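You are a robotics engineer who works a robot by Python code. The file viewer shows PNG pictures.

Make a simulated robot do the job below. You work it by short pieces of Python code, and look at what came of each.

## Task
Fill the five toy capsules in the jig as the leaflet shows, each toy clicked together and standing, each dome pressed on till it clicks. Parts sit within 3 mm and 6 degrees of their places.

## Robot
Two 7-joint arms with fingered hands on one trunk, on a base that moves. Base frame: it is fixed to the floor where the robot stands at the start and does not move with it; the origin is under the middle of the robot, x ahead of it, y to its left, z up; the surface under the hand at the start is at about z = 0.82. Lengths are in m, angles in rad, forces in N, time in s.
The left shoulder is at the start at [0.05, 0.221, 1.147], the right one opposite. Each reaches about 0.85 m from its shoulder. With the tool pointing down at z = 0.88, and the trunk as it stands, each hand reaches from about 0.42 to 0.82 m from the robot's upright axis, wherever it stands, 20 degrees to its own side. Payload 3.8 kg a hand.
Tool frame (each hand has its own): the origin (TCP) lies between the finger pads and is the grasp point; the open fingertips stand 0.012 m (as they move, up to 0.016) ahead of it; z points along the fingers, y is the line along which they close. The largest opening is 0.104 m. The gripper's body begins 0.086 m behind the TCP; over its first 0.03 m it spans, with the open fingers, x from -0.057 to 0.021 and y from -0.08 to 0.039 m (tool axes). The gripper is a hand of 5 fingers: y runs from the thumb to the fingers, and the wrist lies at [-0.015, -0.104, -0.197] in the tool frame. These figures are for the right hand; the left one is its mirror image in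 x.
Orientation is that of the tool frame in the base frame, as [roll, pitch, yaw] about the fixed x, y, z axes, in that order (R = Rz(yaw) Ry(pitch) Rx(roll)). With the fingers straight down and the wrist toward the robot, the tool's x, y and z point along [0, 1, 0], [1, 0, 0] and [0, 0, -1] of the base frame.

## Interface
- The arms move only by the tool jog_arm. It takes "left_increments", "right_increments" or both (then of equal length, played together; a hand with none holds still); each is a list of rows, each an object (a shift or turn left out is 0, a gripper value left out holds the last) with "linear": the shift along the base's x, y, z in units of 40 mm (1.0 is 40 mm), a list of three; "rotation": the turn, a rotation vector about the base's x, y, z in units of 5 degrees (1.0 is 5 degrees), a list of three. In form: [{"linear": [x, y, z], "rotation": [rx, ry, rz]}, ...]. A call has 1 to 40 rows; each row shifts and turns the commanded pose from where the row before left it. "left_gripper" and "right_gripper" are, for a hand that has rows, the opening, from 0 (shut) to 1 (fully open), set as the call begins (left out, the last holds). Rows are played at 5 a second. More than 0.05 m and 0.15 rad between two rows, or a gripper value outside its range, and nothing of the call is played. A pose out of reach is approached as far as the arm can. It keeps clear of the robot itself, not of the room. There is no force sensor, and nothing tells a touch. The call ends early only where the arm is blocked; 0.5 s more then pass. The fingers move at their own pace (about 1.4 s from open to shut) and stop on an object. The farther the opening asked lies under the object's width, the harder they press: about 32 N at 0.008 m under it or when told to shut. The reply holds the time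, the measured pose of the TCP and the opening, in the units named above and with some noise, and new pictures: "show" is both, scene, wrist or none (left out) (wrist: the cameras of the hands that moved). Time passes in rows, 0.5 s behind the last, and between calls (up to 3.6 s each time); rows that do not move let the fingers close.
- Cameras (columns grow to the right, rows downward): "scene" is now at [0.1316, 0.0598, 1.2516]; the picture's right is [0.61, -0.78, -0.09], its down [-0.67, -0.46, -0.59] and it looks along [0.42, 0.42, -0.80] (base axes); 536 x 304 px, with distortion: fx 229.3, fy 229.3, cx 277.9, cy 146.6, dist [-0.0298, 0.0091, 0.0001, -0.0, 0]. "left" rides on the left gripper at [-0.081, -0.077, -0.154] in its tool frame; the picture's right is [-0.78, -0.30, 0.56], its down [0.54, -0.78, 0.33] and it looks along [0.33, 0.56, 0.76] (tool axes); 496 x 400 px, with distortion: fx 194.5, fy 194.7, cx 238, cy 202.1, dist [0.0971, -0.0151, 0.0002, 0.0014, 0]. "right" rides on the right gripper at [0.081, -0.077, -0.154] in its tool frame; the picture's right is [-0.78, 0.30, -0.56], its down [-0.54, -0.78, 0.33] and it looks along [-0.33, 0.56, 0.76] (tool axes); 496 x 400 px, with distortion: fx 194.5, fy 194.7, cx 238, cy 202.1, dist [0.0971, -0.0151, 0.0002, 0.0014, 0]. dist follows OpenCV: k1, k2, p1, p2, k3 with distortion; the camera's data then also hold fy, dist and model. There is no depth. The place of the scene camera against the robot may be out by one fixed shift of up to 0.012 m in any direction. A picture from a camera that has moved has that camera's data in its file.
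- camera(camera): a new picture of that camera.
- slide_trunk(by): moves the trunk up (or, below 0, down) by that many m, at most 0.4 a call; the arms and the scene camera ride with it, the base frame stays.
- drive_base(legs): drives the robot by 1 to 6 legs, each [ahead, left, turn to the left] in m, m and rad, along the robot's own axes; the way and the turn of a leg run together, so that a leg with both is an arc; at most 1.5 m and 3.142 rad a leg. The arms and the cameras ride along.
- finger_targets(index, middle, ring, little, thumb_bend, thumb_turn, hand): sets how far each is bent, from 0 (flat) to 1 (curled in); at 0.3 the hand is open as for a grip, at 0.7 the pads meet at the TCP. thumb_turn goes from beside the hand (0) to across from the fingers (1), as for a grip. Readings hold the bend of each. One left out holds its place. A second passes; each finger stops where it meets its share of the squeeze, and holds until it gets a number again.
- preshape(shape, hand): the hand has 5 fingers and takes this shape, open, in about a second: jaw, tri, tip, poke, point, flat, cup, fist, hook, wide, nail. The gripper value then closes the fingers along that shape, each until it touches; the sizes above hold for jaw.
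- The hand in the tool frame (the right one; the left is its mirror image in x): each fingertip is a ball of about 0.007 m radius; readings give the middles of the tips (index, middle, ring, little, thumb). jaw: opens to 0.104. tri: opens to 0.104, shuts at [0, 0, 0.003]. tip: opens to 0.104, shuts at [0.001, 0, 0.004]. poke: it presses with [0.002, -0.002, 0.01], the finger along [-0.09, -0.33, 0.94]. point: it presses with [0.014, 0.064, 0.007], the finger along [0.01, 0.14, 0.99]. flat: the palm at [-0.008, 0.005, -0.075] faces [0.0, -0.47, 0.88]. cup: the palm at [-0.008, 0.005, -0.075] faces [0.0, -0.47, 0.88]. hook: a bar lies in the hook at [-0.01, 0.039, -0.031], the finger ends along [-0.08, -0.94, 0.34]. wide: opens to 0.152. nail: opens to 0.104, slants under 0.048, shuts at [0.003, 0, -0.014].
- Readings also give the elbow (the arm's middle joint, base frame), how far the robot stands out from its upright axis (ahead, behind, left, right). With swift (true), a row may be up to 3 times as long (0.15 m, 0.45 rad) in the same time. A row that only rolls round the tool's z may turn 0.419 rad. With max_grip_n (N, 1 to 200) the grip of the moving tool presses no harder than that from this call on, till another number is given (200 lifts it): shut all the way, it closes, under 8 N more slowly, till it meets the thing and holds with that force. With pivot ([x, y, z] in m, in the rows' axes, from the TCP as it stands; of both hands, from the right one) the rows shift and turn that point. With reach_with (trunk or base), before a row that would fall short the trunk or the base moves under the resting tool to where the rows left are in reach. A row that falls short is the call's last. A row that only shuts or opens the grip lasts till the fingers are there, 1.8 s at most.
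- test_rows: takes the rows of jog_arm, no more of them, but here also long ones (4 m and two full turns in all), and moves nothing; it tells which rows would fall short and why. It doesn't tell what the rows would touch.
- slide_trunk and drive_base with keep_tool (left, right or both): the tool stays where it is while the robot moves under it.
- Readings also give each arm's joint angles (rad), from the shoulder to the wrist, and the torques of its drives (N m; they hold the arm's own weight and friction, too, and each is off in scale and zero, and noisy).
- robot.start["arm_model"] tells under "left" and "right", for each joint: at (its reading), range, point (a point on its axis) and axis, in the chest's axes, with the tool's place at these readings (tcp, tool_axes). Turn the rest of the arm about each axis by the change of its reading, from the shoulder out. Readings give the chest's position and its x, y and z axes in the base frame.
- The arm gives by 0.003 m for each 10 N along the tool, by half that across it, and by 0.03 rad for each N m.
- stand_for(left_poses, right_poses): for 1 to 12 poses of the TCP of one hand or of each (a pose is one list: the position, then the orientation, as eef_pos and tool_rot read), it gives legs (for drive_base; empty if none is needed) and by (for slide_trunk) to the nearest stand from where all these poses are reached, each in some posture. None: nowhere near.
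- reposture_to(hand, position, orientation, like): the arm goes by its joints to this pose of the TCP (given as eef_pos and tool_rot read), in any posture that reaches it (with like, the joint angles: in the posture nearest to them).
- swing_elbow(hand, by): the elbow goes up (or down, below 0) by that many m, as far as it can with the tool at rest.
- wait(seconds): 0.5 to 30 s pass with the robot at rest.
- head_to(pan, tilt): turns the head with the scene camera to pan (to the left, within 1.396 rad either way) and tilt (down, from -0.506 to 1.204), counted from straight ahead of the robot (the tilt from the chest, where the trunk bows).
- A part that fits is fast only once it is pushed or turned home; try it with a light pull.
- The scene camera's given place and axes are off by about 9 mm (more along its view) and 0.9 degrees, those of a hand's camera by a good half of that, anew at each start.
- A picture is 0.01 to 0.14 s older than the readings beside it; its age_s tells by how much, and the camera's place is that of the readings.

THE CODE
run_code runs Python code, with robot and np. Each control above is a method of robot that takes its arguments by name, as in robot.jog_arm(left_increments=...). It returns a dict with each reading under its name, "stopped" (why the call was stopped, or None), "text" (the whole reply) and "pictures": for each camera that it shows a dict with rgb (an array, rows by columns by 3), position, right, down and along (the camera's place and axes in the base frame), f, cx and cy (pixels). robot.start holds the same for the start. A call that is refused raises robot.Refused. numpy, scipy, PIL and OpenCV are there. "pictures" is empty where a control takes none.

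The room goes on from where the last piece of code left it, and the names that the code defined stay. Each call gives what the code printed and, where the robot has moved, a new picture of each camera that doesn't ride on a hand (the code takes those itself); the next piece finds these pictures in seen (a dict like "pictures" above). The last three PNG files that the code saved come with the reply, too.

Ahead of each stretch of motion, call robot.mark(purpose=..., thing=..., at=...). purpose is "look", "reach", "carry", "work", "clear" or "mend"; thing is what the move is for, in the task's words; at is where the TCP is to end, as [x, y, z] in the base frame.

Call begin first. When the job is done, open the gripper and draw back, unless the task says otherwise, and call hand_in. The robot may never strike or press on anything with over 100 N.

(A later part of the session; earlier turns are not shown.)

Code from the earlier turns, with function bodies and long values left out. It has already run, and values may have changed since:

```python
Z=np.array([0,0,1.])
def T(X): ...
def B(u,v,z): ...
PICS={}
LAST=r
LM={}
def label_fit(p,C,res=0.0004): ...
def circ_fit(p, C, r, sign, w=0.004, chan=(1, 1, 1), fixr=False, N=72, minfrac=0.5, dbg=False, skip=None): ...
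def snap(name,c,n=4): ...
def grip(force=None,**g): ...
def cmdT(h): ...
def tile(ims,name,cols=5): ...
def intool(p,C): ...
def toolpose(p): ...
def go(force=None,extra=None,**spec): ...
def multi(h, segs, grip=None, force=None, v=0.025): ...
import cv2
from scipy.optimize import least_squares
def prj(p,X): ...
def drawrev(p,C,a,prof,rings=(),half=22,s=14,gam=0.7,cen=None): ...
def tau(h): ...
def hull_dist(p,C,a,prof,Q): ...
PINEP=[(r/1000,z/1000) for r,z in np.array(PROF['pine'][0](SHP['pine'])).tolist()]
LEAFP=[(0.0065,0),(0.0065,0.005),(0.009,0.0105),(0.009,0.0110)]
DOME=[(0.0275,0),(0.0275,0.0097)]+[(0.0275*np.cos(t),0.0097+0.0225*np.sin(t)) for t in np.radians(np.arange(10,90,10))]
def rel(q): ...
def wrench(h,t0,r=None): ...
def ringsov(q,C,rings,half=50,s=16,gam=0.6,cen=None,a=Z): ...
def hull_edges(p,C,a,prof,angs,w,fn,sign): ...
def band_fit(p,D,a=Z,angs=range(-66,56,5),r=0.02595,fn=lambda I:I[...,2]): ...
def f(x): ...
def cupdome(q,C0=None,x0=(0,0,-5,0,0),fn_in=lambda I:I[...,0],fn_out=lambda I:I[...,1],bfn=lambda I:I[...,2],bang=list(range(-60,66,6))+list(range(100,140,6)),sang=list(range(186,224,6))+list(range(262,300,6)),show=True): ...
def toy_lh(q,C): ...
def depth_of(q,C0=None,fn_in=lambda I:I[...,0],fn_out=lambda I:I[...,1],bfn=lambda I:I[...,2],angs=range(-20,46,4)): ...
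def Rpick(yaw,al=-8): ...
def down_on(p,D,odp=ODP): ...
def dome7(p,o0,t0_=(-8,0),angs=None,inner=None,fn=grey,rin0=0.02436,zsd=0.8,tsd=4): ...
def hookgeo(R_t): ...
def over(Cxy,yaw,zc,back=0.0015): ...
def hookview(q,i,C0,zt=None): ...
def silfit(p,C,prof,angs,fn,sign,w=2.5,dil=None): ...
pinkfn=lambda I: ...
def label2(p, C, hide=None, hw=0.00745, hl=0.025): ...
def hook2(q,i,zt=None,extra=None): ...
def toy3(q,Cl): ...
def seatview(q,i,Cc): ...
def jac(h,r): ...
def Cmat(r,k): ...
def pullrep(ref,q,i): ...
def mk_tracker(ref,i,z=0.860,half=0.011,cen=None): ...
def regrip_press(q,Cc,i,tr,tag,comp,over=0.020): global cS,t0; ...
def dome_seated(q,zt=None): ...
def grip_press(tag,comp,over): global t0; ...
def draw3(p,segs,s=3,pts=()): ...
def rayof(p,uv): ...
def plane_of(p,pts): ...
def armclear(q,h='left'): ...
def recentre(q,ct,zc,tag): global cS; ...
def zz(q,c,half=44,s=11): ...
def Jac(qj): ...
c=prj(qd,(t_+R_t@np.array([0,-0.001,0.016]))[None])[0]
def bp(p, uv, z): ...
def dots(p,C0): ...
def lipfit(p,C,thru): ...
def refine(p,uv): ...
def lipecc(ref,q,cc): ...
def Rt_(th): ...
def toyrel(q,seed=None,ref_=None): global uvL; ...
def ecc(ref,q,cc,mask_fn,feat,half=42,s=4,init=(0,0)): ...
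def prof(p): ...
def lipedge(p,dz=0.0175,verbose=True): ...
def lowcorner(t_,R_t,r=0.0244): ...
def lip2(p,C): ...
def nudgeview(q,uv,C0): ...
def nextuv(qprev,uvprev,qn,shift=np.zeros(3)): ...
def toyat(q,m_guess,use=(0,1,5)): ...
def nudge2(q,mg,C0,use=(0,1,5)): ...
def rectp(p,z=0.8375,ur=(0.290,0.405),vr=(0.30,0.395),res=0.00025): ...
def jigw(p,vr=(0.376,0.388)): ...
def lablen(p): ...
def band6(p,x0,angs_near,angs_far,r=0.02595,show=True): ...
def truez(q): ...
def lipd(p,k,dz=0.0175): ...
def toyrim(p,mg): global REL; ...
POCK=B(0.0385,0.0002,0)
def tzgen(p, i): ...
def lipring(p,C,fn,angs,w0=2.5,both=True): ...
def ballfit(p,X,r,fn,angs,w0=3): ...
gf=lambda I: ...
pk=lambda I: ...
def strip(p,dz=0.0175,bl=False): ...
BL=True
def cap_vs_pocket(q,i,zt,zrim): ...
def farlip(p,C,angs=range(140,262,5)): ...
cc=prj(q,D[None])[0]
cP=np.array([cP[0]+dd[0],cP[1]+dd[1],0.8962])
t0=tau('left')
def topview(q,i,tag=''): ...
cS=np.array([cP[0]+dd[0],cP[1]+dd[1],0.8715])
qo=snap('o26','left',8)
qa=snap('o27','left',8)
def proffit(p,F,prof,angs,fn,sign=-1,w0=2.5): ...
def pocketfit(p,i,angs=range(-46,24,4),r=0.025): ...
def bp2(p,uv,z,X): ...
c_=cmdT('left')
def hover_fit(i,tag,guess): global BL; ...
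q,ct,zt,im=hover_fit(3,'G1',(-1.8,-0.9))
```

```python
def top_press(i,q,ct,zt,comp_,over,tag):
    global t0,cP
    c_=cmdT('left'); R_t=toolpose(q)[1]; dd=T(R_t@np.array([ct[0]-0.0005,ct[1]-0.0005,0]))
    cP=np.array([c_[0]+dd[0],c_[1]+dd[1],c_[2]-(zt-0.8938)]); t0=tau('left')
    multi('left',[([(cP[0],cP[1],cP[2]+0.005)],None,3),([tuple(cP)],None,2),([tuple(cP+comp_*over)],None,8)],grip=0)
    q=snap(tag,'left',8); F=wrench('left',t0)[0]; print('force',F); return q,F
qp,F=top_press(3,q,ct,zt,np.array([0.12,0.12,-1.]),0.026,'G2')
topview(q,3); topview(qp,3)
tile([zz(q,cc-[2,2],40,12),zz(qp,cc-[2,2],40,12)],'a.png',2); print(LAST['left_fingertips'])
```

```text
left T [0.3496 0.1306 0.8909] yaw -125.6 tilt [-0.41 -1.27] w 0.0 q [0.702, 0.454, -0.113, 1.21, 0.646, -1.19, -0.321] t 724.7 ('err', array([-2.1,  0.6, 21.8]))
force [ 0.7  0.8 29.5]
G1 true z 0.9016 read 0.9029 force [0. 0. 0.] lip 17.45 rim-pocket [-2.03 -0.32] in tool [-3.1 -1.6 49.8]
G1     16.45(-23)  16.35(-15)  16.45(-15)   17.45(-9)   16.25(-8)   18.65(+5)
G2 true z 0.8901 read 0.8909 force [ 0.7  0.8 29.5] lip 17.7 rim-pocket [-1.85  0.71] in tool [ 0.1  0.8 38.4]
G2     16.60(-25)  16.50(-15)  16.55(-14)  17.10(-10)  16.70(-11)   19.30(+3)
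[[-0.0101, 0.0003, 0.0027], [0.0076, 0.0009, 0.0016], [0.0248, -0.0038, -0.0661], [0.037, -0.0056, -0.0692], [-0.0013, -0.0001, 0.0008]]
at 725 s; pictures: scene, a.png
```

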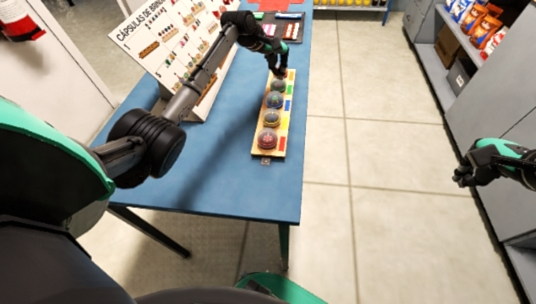

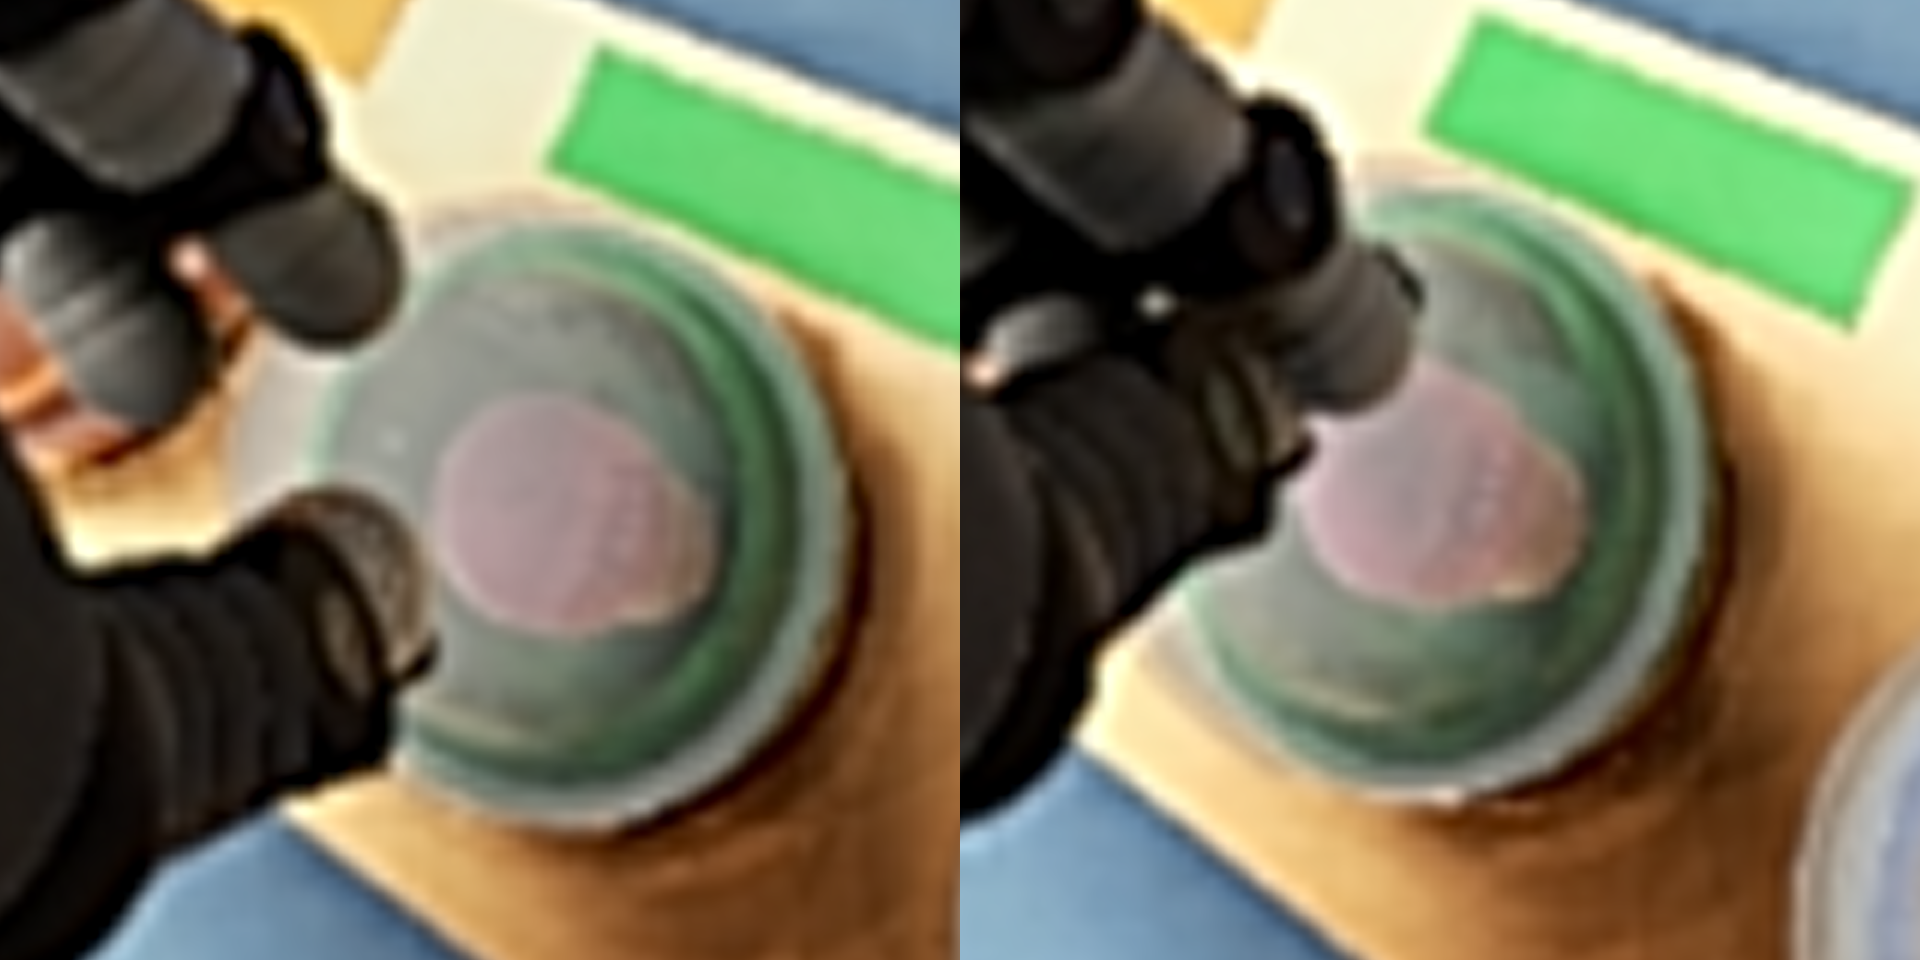

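```python
def pull_test(i,tag,guess):
    global cS,qa,qo
    multi('left',[([tuple(cP)],None,6),([(cP[0],cP[1],0.9035)],None,2)])
    grip(force=4,left=0.58)
    q,ct,zt,im=hover_fit(i,tag+'a',guess); c_=cmdT('left')
    dd=T(toolpose(q)[1]@np.array([ct[0]-0.0000,ct[1]+0.0022,0])); cS=np.array([c_[0]+dd[0],c_[1]+dd[1],c_[2]-(zt-0.8694)])
    multi('left',[([(cS[0],cS[1],0.888),tuple(cS)],None,4)])
    qo=snap(tag+'b','left',8); topview(qo,i)
    grip(force=4,left=0)
    qa=snap(tag+'c','left',8); topview(qa,i)
    multi('left',[([tuple(cS+np.array([0,0,0.0055]))],None,4)])
    q=snap(tag+'d','left',10); pullrep(qa,q,i); lipedge(q,0.018)
    tile([zz(qa,c),zz(q,c)],'a.png',2); return q
q=pull_test(3,'G3',(-1.5,0))
```

```text
left T [0.3478 0.1287 0.9018] yaw -125.8 tilt [0.04 0.11] w 0.0 q [0.73, 0.459, -0.12, 1.222, 0.642, -1.246, -0.3] t 726.9 ('err', array([-0.7,  1.8, -1.7]))
left T [0.3478 0.1289 0.9015] yaw -125.8 tilt [0.05 0.13] w 0.0598 q [0.73, 0.459, -0.12, 1.222, 0.641, -1.246, -0.3] t 728.1 ('err', array([-0.8,  2. , -2. ]))
   tips [[-0.0091, 0.0366, 0.0037], [0.0084, 0.0377, 0.0042], [-0.0004, -0.0381, 0.0027]]
G3a z 0.9019 dome in tool [ 1.01  1.13 51.11] rms 0.10 rim-pocket [-1.9  -0.42]
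left T [0.3465 0.1247 0.8699] yaw -125.6 tilt [0.08 0.15] w 0.0605 q [0.721, 0.436, -0.129, 1.14, 0.639, -1.166, -0.337] t 729.3 ('err', array([-0.9,  1. , -1.1]))
G3b true z 0.8703 read 0.8699 force [-0.3  0.4 -0.4] lip 17.7 rim-pocket [-2.53 -0.24] in tool [ 0.  -2.  18.5]
G3b    16.60(-25)  16.40(-13)  16.45(-14)  17.50(-16)  17.20(-12)   18.20(+5)
left T [0.3463 0.1246 0.8701] yaw -125.6 tilt [0.16 0.23] w 0.0449 q [0.721, 0.438, -0.129, 1.141, 0.639, -1.166, -0.337] t 730.7 ('err', array([-1.1,  1. , -0.9]))
   tips [[-0.009, 0.0273, 0.0035], [0.0094, 0.0276, 0.0037], [0.0006, -0.0332, 0.0024]]
G3c true z 0.8713 read 0.8701 force [-0.5 -0.1 -0.4] lip 17.8 rim-pocket [-1.61  0.17] in tool [ 0.4 -3.1 19.5]
G3c    16.65(-21)  16.25(-10)  16.45(-11)  17.60(-14)  17.30(-11)   18.30(+3)
left T [0.3465 0.1236 0.8757] yaw -125.7 tilt [0.14 0.16] w 0.0449 q [0.726, 0.44, -0.129, 1.15, 0.639, -1.178, -0.332] t 731.8 ('err', array([-1. , -0. , -0.7]))
G3d toy px [ 0.11 -0.45] label px [2.44 0.87] TCP rise mm 5.6
G3d    16.60(-24)  16.25(-14)  16.35(-13)  17.65(-14)  17.20(-12)   18.55(+3)
at 732 s; pictures: scene, a.png
```

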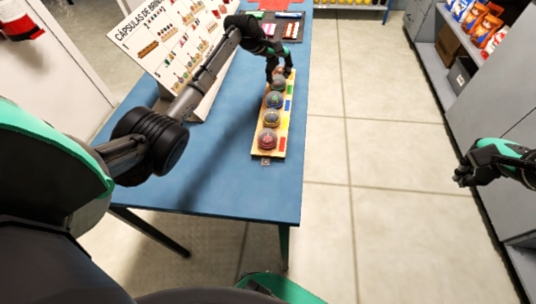

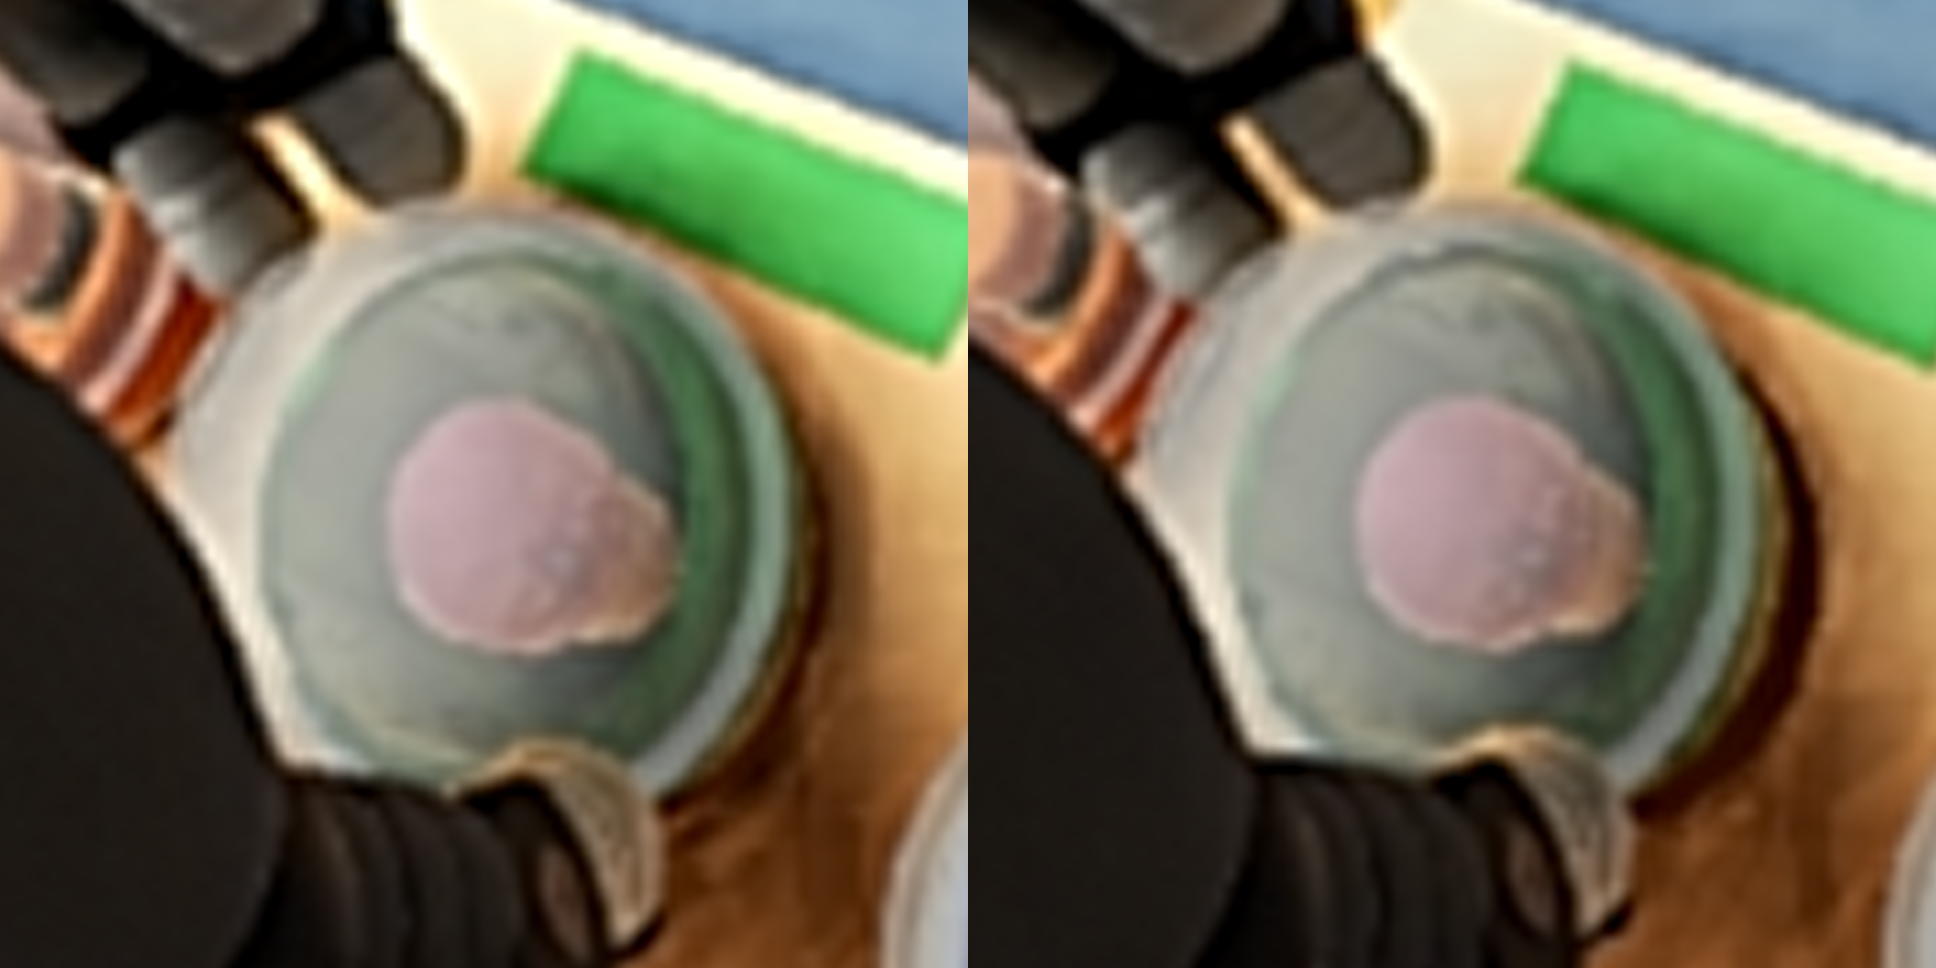

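```python
def put_back(i,shift,tag):
    robot.mark(purpose='clear',thing=['red','yellow','blue','green','orange'][i]+' capsule',at=[float(x) for x in B(cS[0],cS[1],0.904)])
    multi('left',[([(cS[0]+shift[0]/1000,cS[1]+shift[1]/1000,cS[2]-0.0004)],None,4)])
    grip(left=0.58)
    q=snap(tag,'left',10); topview(q,i); zt,_=tzgen(q,i); off=cap_vs_pocket(q,i,zt,0.8508); print('capsule-pocket',off); pullrep(qo,q,i)
    tile([zz(qo,c),zz(q,c)],'a.png',2); return q,off
q,off=put_back(3,(1.1,-0.6),'G4')
```

```text
left T [0.348  0.1245 0.8701] yaw -125.7 tilt [0.05 0.1 ] w 0.0442 q [0.719, 0.44, -0.127, 1.14, 0.642, -1.162, -0.34] t 733.4 ('err', array([-0.6,  1.4, -0.5]))
left T [0.3498 0.125  0.8693] yaw -125.7 tilt [0.14 0.2 ] w 0.0608 q [0.719, 0.44, -0.127, 1.138, 0.642, -1.162, -0.342] t 734.8 ('err', array([ 1.2,  2. , -1.3]))
   tips [[-0.0093, 0.037, 0.0036], [0.0088, 0.0373, 0.0034], [0.001, -0.038, 0.0036]]
G4 true z 0.8676 read 0.8693 force [-0.2 -0.  -0. ] lip 17.8 rim-pocket [-0.12  0.  ] in tool [-0.5 -3.6 15.8]
G4     16.55(-22)  16.20(-11)  16.30(-11)  17.60(-15)  17.25(-12)   18.20(+4)
capsule-pocket [-0.09 -0.47]
G4 toy px [-0.29  0.63] label px [ 0.85 -1.94] TCP rise mm -0.7
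at 735 s; pictures: scene, a.png
```

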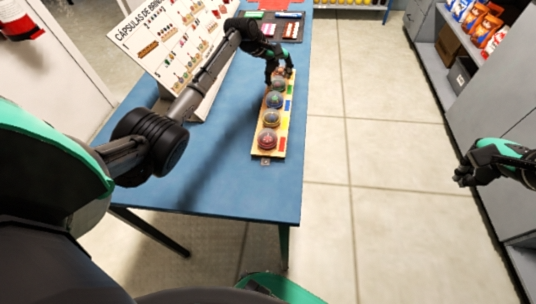

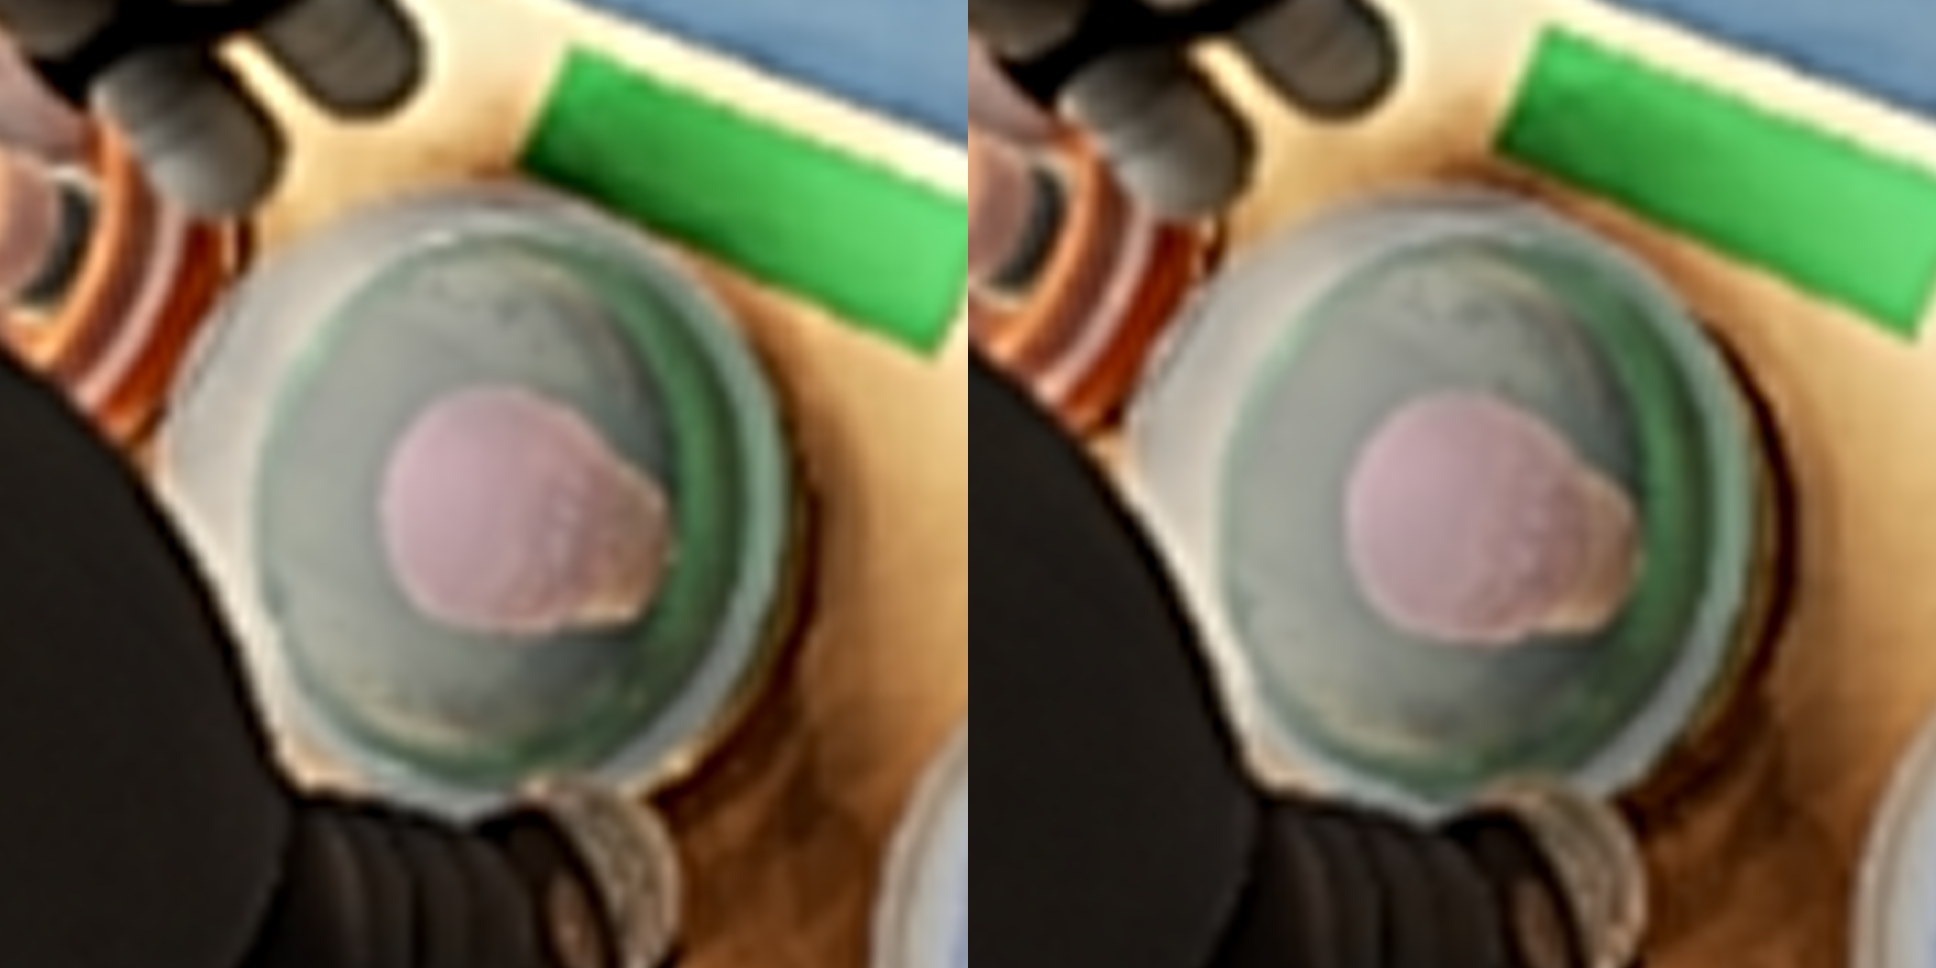

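```python
def next_hover(i,xy,tag,guess):
    c_=cmdT('left'); multi('left',[([(c_[0],c_[1],0.904)],None,3)])
    robot.mark(purpose='work',thing='dome of the %s capsule: press till it clicks'%['red','yellow','blue','green','orange'][i],at=[float(x) for x in B(xy[0],xy[1],0.893)])
    go(force=24,left=dict(wps=[(xy[0],0.5*(xy[1]+c_[1]),0.908),(xy[0],xy[1],0.9035)],yaw=-125,v=0.012,blend=0.02,grip=0))
    return hover_fit(i,tag,guess)
q,ct,zt,im=next_hover(2,(0.349,0.2025),'B1',(-0.5,0.4))
if np.linalg.norm(ct[:2])<0.005:
    qp,F=top_press(2,q,ct,zt,np.array([0.11,0.09,-1.]),0.026,'B2'); topview(q,2); topview(qp,2)
    tile([im,zz(qp,cc-[2,2],40,11)],'a.png',2)
else: tile([im],'a.png',1)
```

```text
left T [0.3467 0.1237 0.9021] yaw -125.7 tilt [0.03 0.2 ] w 0.0608 q [0.747, 0.456, -0.126, 1.194, 0.641, -1.237, -0.309] t 735.9 ('err', array([-1.8,  0.6, -1.9]))
left T [0.3486 0.2037 0.9022] yaw -125.6 tilt [0.19 0.16] w 0.0 q [0.454, 0.506, -0.061, 1.627, 0.634, -1.335, -0.148] t 738.2 ('err', array([-0.4,  1.2, -1.3]))
B1 z 0.9024 dome in tool [ 1.66 -0.01 51.59] rms 0.15 rim-pocket [0.24 0.87]
left T [0.351  0.2024 0.8902] yaw -125.6 tilt [-0.9 -1.5] w 0.0 q [0.422, 0.503, -0.052, 1.611, 0.637, -1.267, -0.169] t 741.2 ('err', array([-2.1, -2.2, 21.3]))
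force [ 0.2 -1.8 36.2]
B1 true z 0.9026 read 0.9022 force [0. 0. 0.] lip 17.15 rim-pocket [-0.36  1.1 ] in tool [ 1.1  0.3 50.8]
B1     15.55(-11)   15.55(-7)  18.15(+10)   15.55(-4)  17.30(-10)   17.45(-7)
B2 true z 0.8913 read 0.8902 force [ 0.2 -1.8 36.2] lip 16.95 rim-pocket [-0.34  2.71] in tool [-2.3 -2.5 39.4]
B2     15.55(-15)   15.55(-9)   18.15(+8)   15.55(-5)  15.55(-11)   17.40(-6)
at 741 s; pictures: scene, a.png
```

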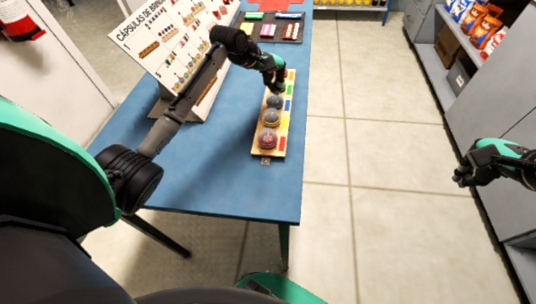

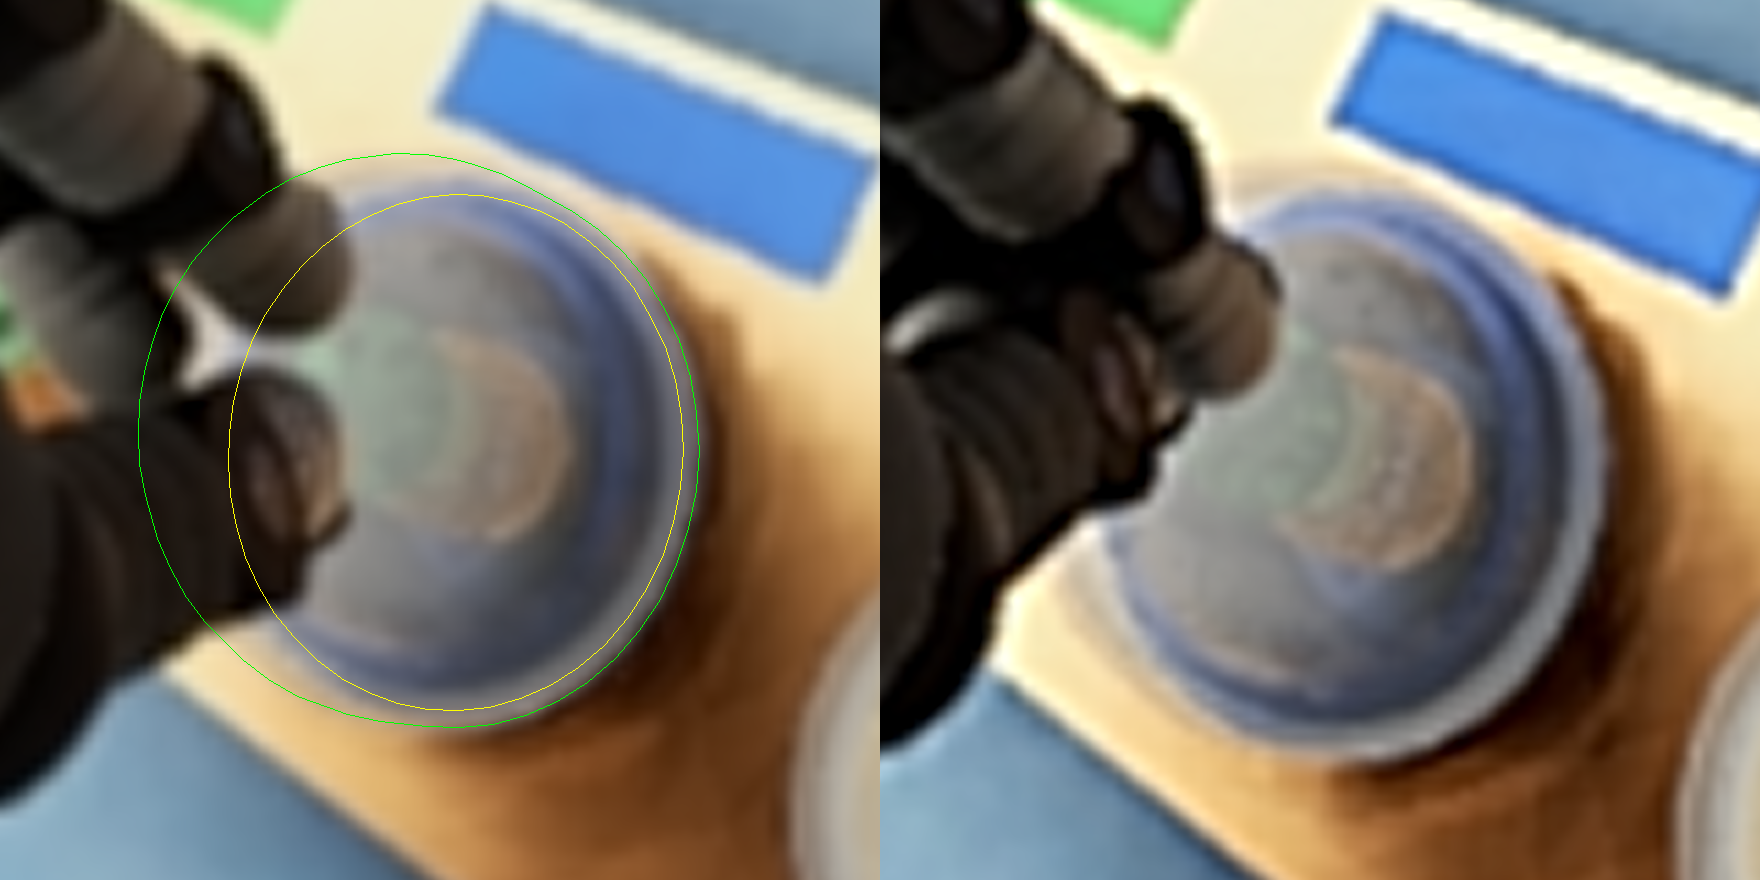

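```python
q=pull_test(2,'B3',(0,2))
```

```text
left T [0.3486 0.2042 0.9025] yaw -125.7 tilt [0.06 0.12] w 0.0 q [0.452, 0.511, -0.061, 1.63, 0.639, -1.333, -0.147] t 743.0 ('err', array([-1.7,  1.9, -1. ]))
left T [0.3487 0.2041 0.9019] yaw -125.7 tilt [0.1  0.18] w 0.0602 q [0.452, 0.511, -0.061, 1.628, 0.639, -1.335, -0.147] t 744.4 ('err', array([-1.5,  1.9, -1.6]))
   tips [[-0.0084, 0.0372, 0.0034], [0.0092, 0.0369, 0.0037], [0.0, -0.0381, 0.0028]]
B3a z 0.9024 dome in tool [ 0.42 -0.48 51.65] rms 0.13 rim-pocket [0.25 2.49]
left T [0.3485 0.2015 0.869 ] yaw -125.8 tilt [0.15 0.18] w 0.0602 q [0.422, 0.494, -0.073, 1.573, 0.627, -1.253, -0.176] t 745.8 ('err', array([-1.1,  0.9, -1.4]))
B3b true z 0.8685 read 0.8690 force [-0.2 -0.  -0.8] lip 16.8 rim-pocket [-0.64  2.71] in tool [-1.5 -2.6 16.7]
B3b    15.55(-23)  15.55(-16)  17.85(+12)   15.55(-7)  16.05(-15)   17.05(-9)
left T [0.3488 0.2015 0.8691] yaw -125.8 tilt [0.17 0.15] w 0.0472 q [0.422, 0.496, -0.073, 1.573, 0.627, -1.253, -0.176] t 746.9 ('err', array([-0.8,  0.9, -1.4]))
   tips [[-0.0096, 0.0301, 0.0039], [0.0098, 0.0297, 0.0041], [0.0006, -0.0323, 0.0027]]
B3c true z 0.8696 read 0.8691 force [0.3 0.9 0.6] lip 16.75 rim-pocket [-1.41  1.12] in tool [-1.4 -0.3 17.8]
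B3c    15.55(-31)  15.55(-23)  15.55(-15)   15.60(-8)  16.00(-17)  16.60(-10)
left T [0.3483 0.2024 0.874 ] yaw -125.8 tilt [0.16 0.2 ] w 0.0469 q [0.428, 0.497, -0.072, 1.58, 0.628, -1.264, -0.171] t 748.2 ('err', array([-1.3,  1.8, -2. ]))
B3d toy px [0.64 0.17] label px [1.54 1.1 ] TCP rise mm 4.9
B3d    15.75(-32)  15.70(-24)  15.65(-15)   15.95(-9)  16.25(-18)  16.70(-10)
at 748 s; pictures: scene, a.png
```

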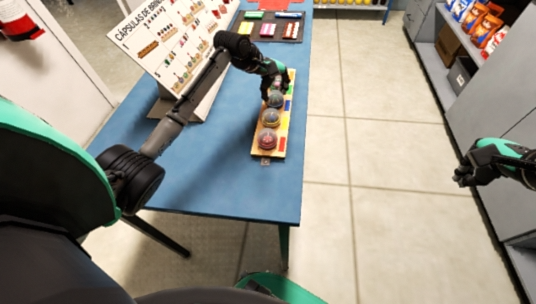

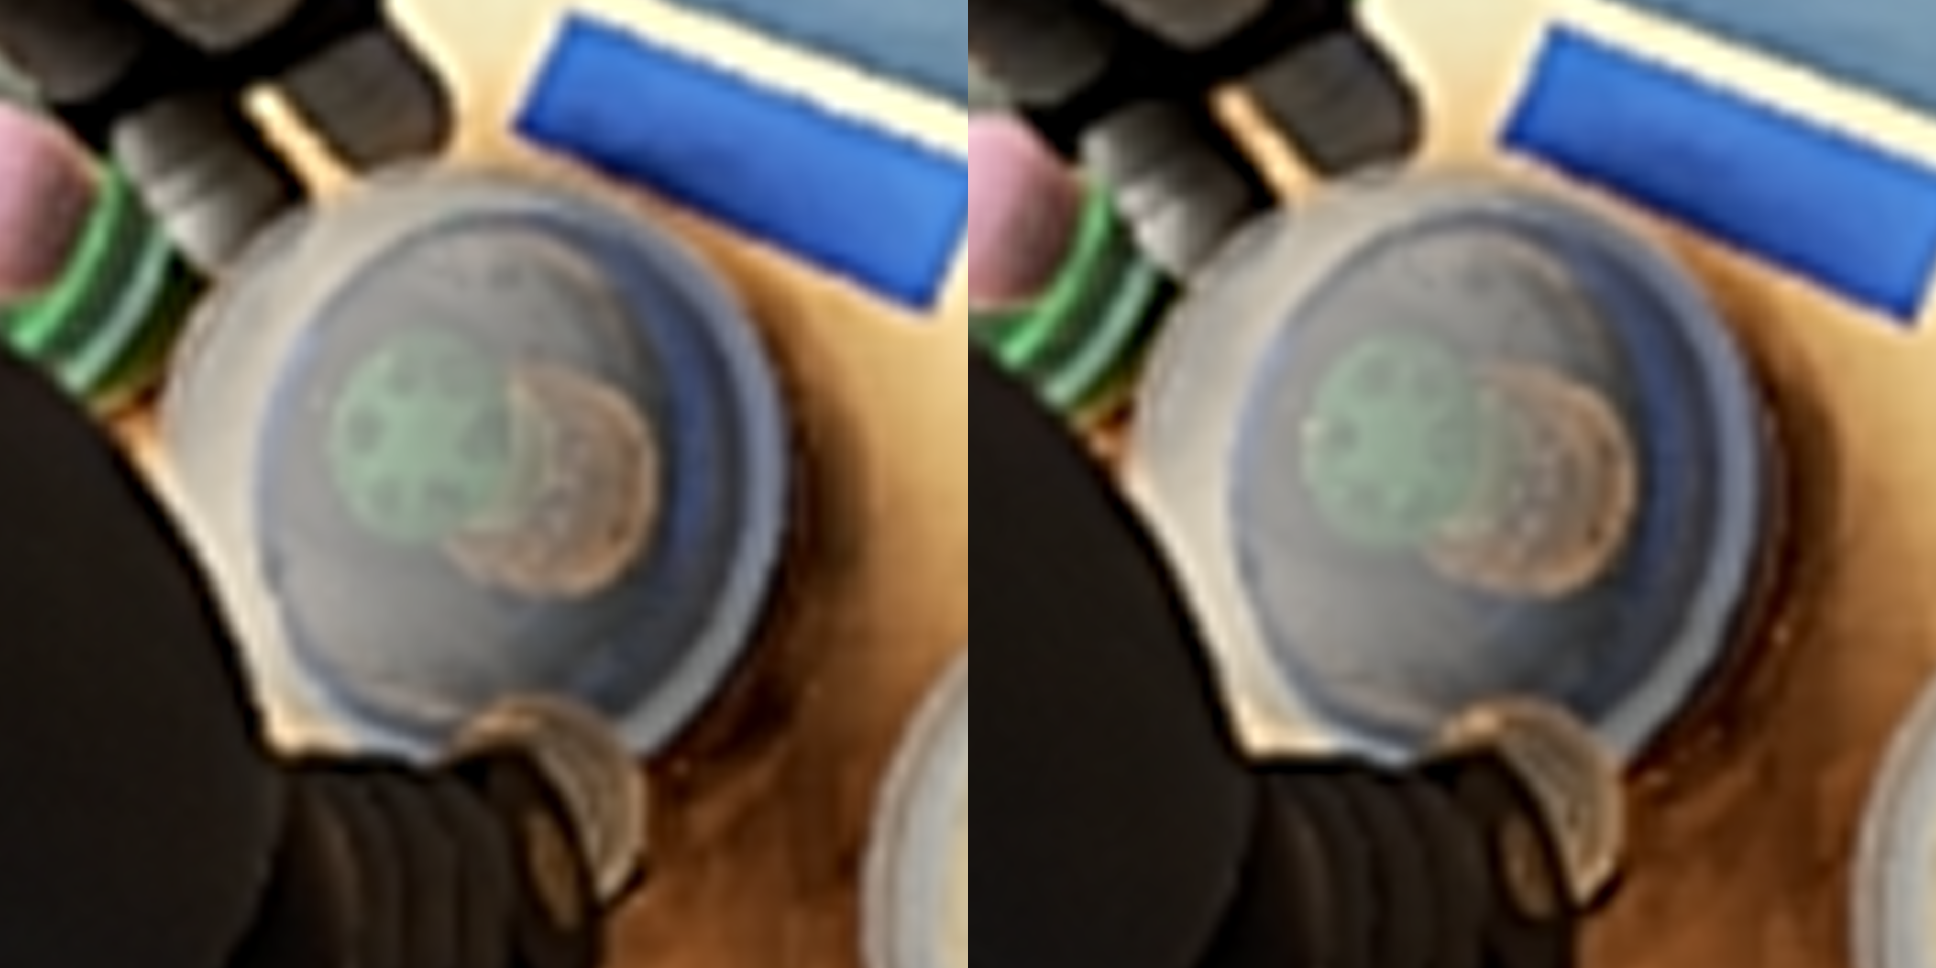

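```python
def capsule_meas(nm,i,guess,lipfn,fits,zlift=0):
    p_=PICS[nm]; zt,_=tzgen(p_,i); zt=0.5*(zt+toolpose(p_)[0][2]); dz=toolpose(p_)[0][2]-zt; Lb=label2(p_,LM['l%d'%i]+Z*dz)[0]
    C=Lb+POCK+B(guess[0],guess[1],0)/1000; C[2]=0.857+dz+zlift
    C,rms,dr,Q1=lipring(p_,C,lipfn,list(range(-70,70,5))+list(range(150,260,5)),2); s='%s cup-pocket %s %.2f %.2f'%(nm,(T(C-Lb-POCK)[:2]*1000).round(1),rms,dr); QQ=[Q1]
    for name,prof,angs,fn,sg,g in fits:
        F,rm,dl,Q=proffit(p_,np.r_[C[:2],0.8325+dz+zlift]+B(g[0],g[1],0)/1000,prof,angs,fn,sg); s+=' | %s %s %.2f %.2f'%(name,(T(F-C)[:2]*1000).round(2),rm,dl); QQ.append(Q)
    print(s); c3=prj(p_,C[None])[0]; im3=ringsov(p_,C,[(21.2,0),(24.3,0)],half=36,s=12,gam=1.0,cen=c3)
    for y in (np.concatenate(QQ)-c3+36)*12: cv2.circle(im3,tuple(np.round(y).astype(int).tolist()),2,(255,255,0),-1)
    return im3
PF=[('leaves',[(r,z+0.0196) for r,z in LEAFP],range(110,290,8),lambda I:I[...,1]-I[...,0],-1,(0,0)),('body',PINEP,range(-60,100,8),lambda I:I[...,0]-I[...,2],-1,(0,0))]
bf=lambda I:I[...,2]-I[...,0]
ims=[capsule_meas('b7',2,(-0.5,0.4),bf,PF),capsule_meas('B3b',2,(-0.5,2.2),bf,PF)]
tile(ims,'a.png',2)
za,_=tzgen(qa,2); zb,_=tzgen(q,2); print(cap_vs_pocket(qa,2,za,0.8508),cap_vs_pocket(q,2,zb,0.8508+0.0035))
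```

```text
b7 cup-pocket [-0.5  0.5] 0.27 -0.59 | leaves [-0.4 -2. ] 0.19 0.28 | body [-0.55 -0.99] 0.17 -0.01
B3b cup-pocket [-0.7  2.1] 0.30 -0.60 | leaves [-0.54 -2.19] 0.14 0.27 | body [-0.83 -0.81] 0.14 -0.10
[-1.4   0.65] [-1.76  0.87]
at 748 s; pictures: a.png
```

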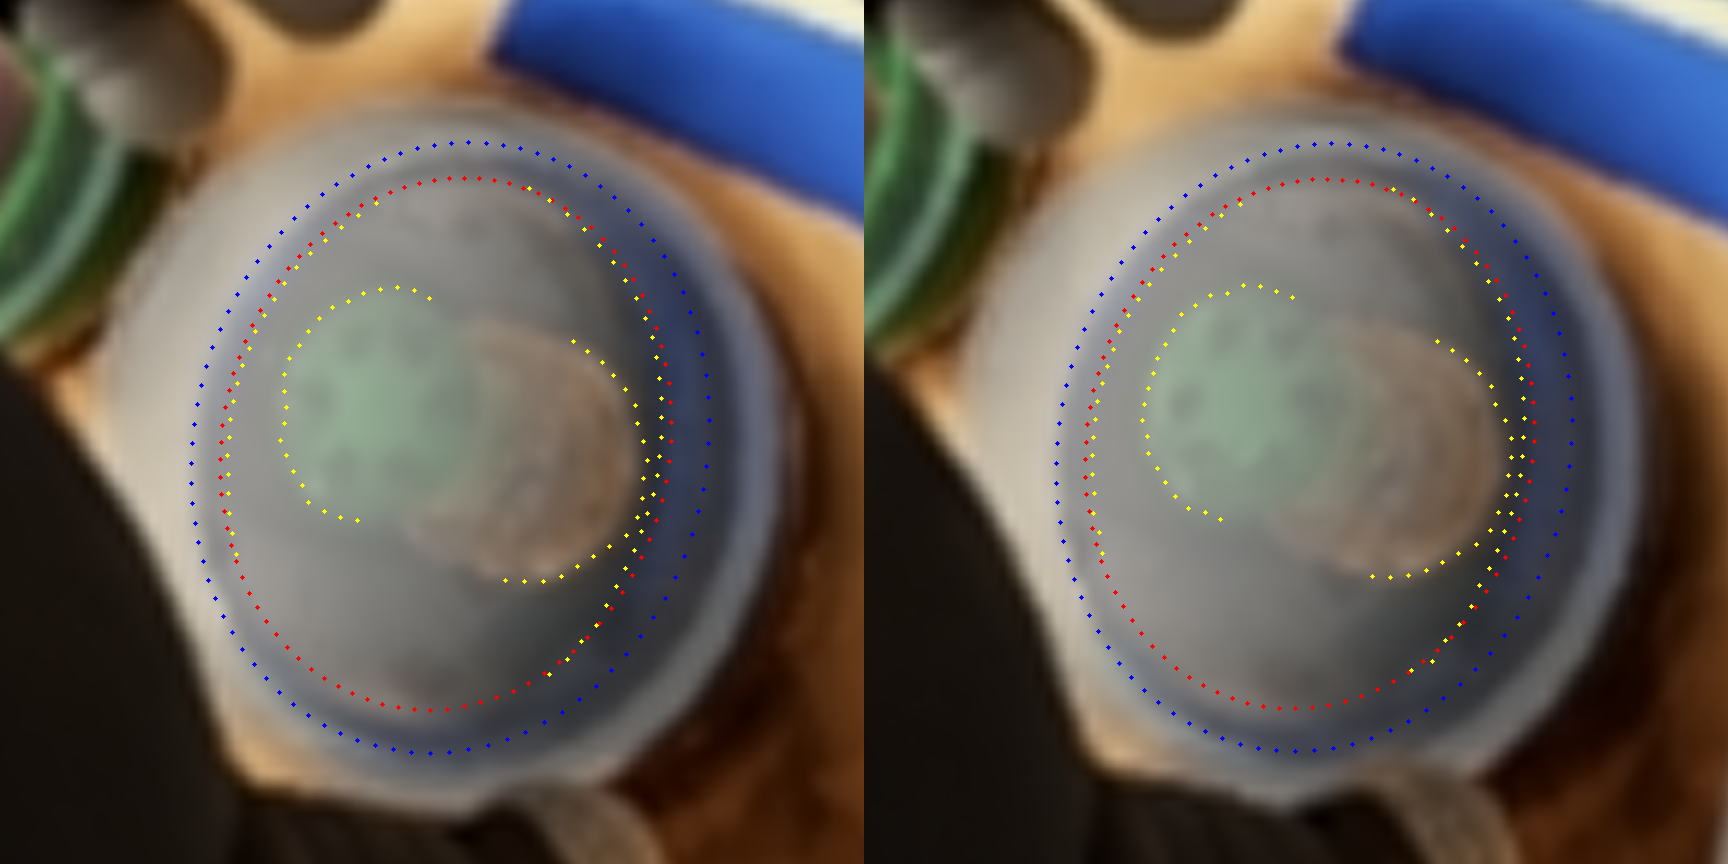

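```python
q,off=put_back(2,(1.7,-0.4),'B4')
```

```text
left T [0.3502 0.2006 0.8679] yaw -125.7 tilt [0.16 0.04] w 0.0469 q [0.422, 0.496, -0.072, 1.567, 0.63, -1.25, -0.18] t 749.5 ('err', array([-1.1,  0.4, -2.2]))
left T [0.3503 0.2011 0.8685] yaw -125.8 tilt [0.16 0.19] w 0.0597 q [0.422, 0.496, -0.073, 1.567, 0.628, -1.25, -0.18] t 751.0 ('err', array([-1. ,  0.9, -1.6]))
   tips [[-0.0094, 0.0368, 0.004], [0.0072, 0.0369, 0.0044], [0.0003, -0.039, 0.0029]]
B4 true z 0.8676 read 0.8685 force [-0.1 -0.1 -0.7] lip 16.7 rim-pocket [-0.14  1.34] in tool [-1.9 -1.5 15.8]
B4     15.55(-28)  15.55(-20)  17.75(+15)   15.60(-8)  16.10(-16)  16.90(-10)
capsule-pocket [-0.11  0.88]
B4 toy px [-0.41 -1.34] label px [ 0.84 -1.26] TCP rise mm -0.5
at 751 s; pictures: scene, a.png
```

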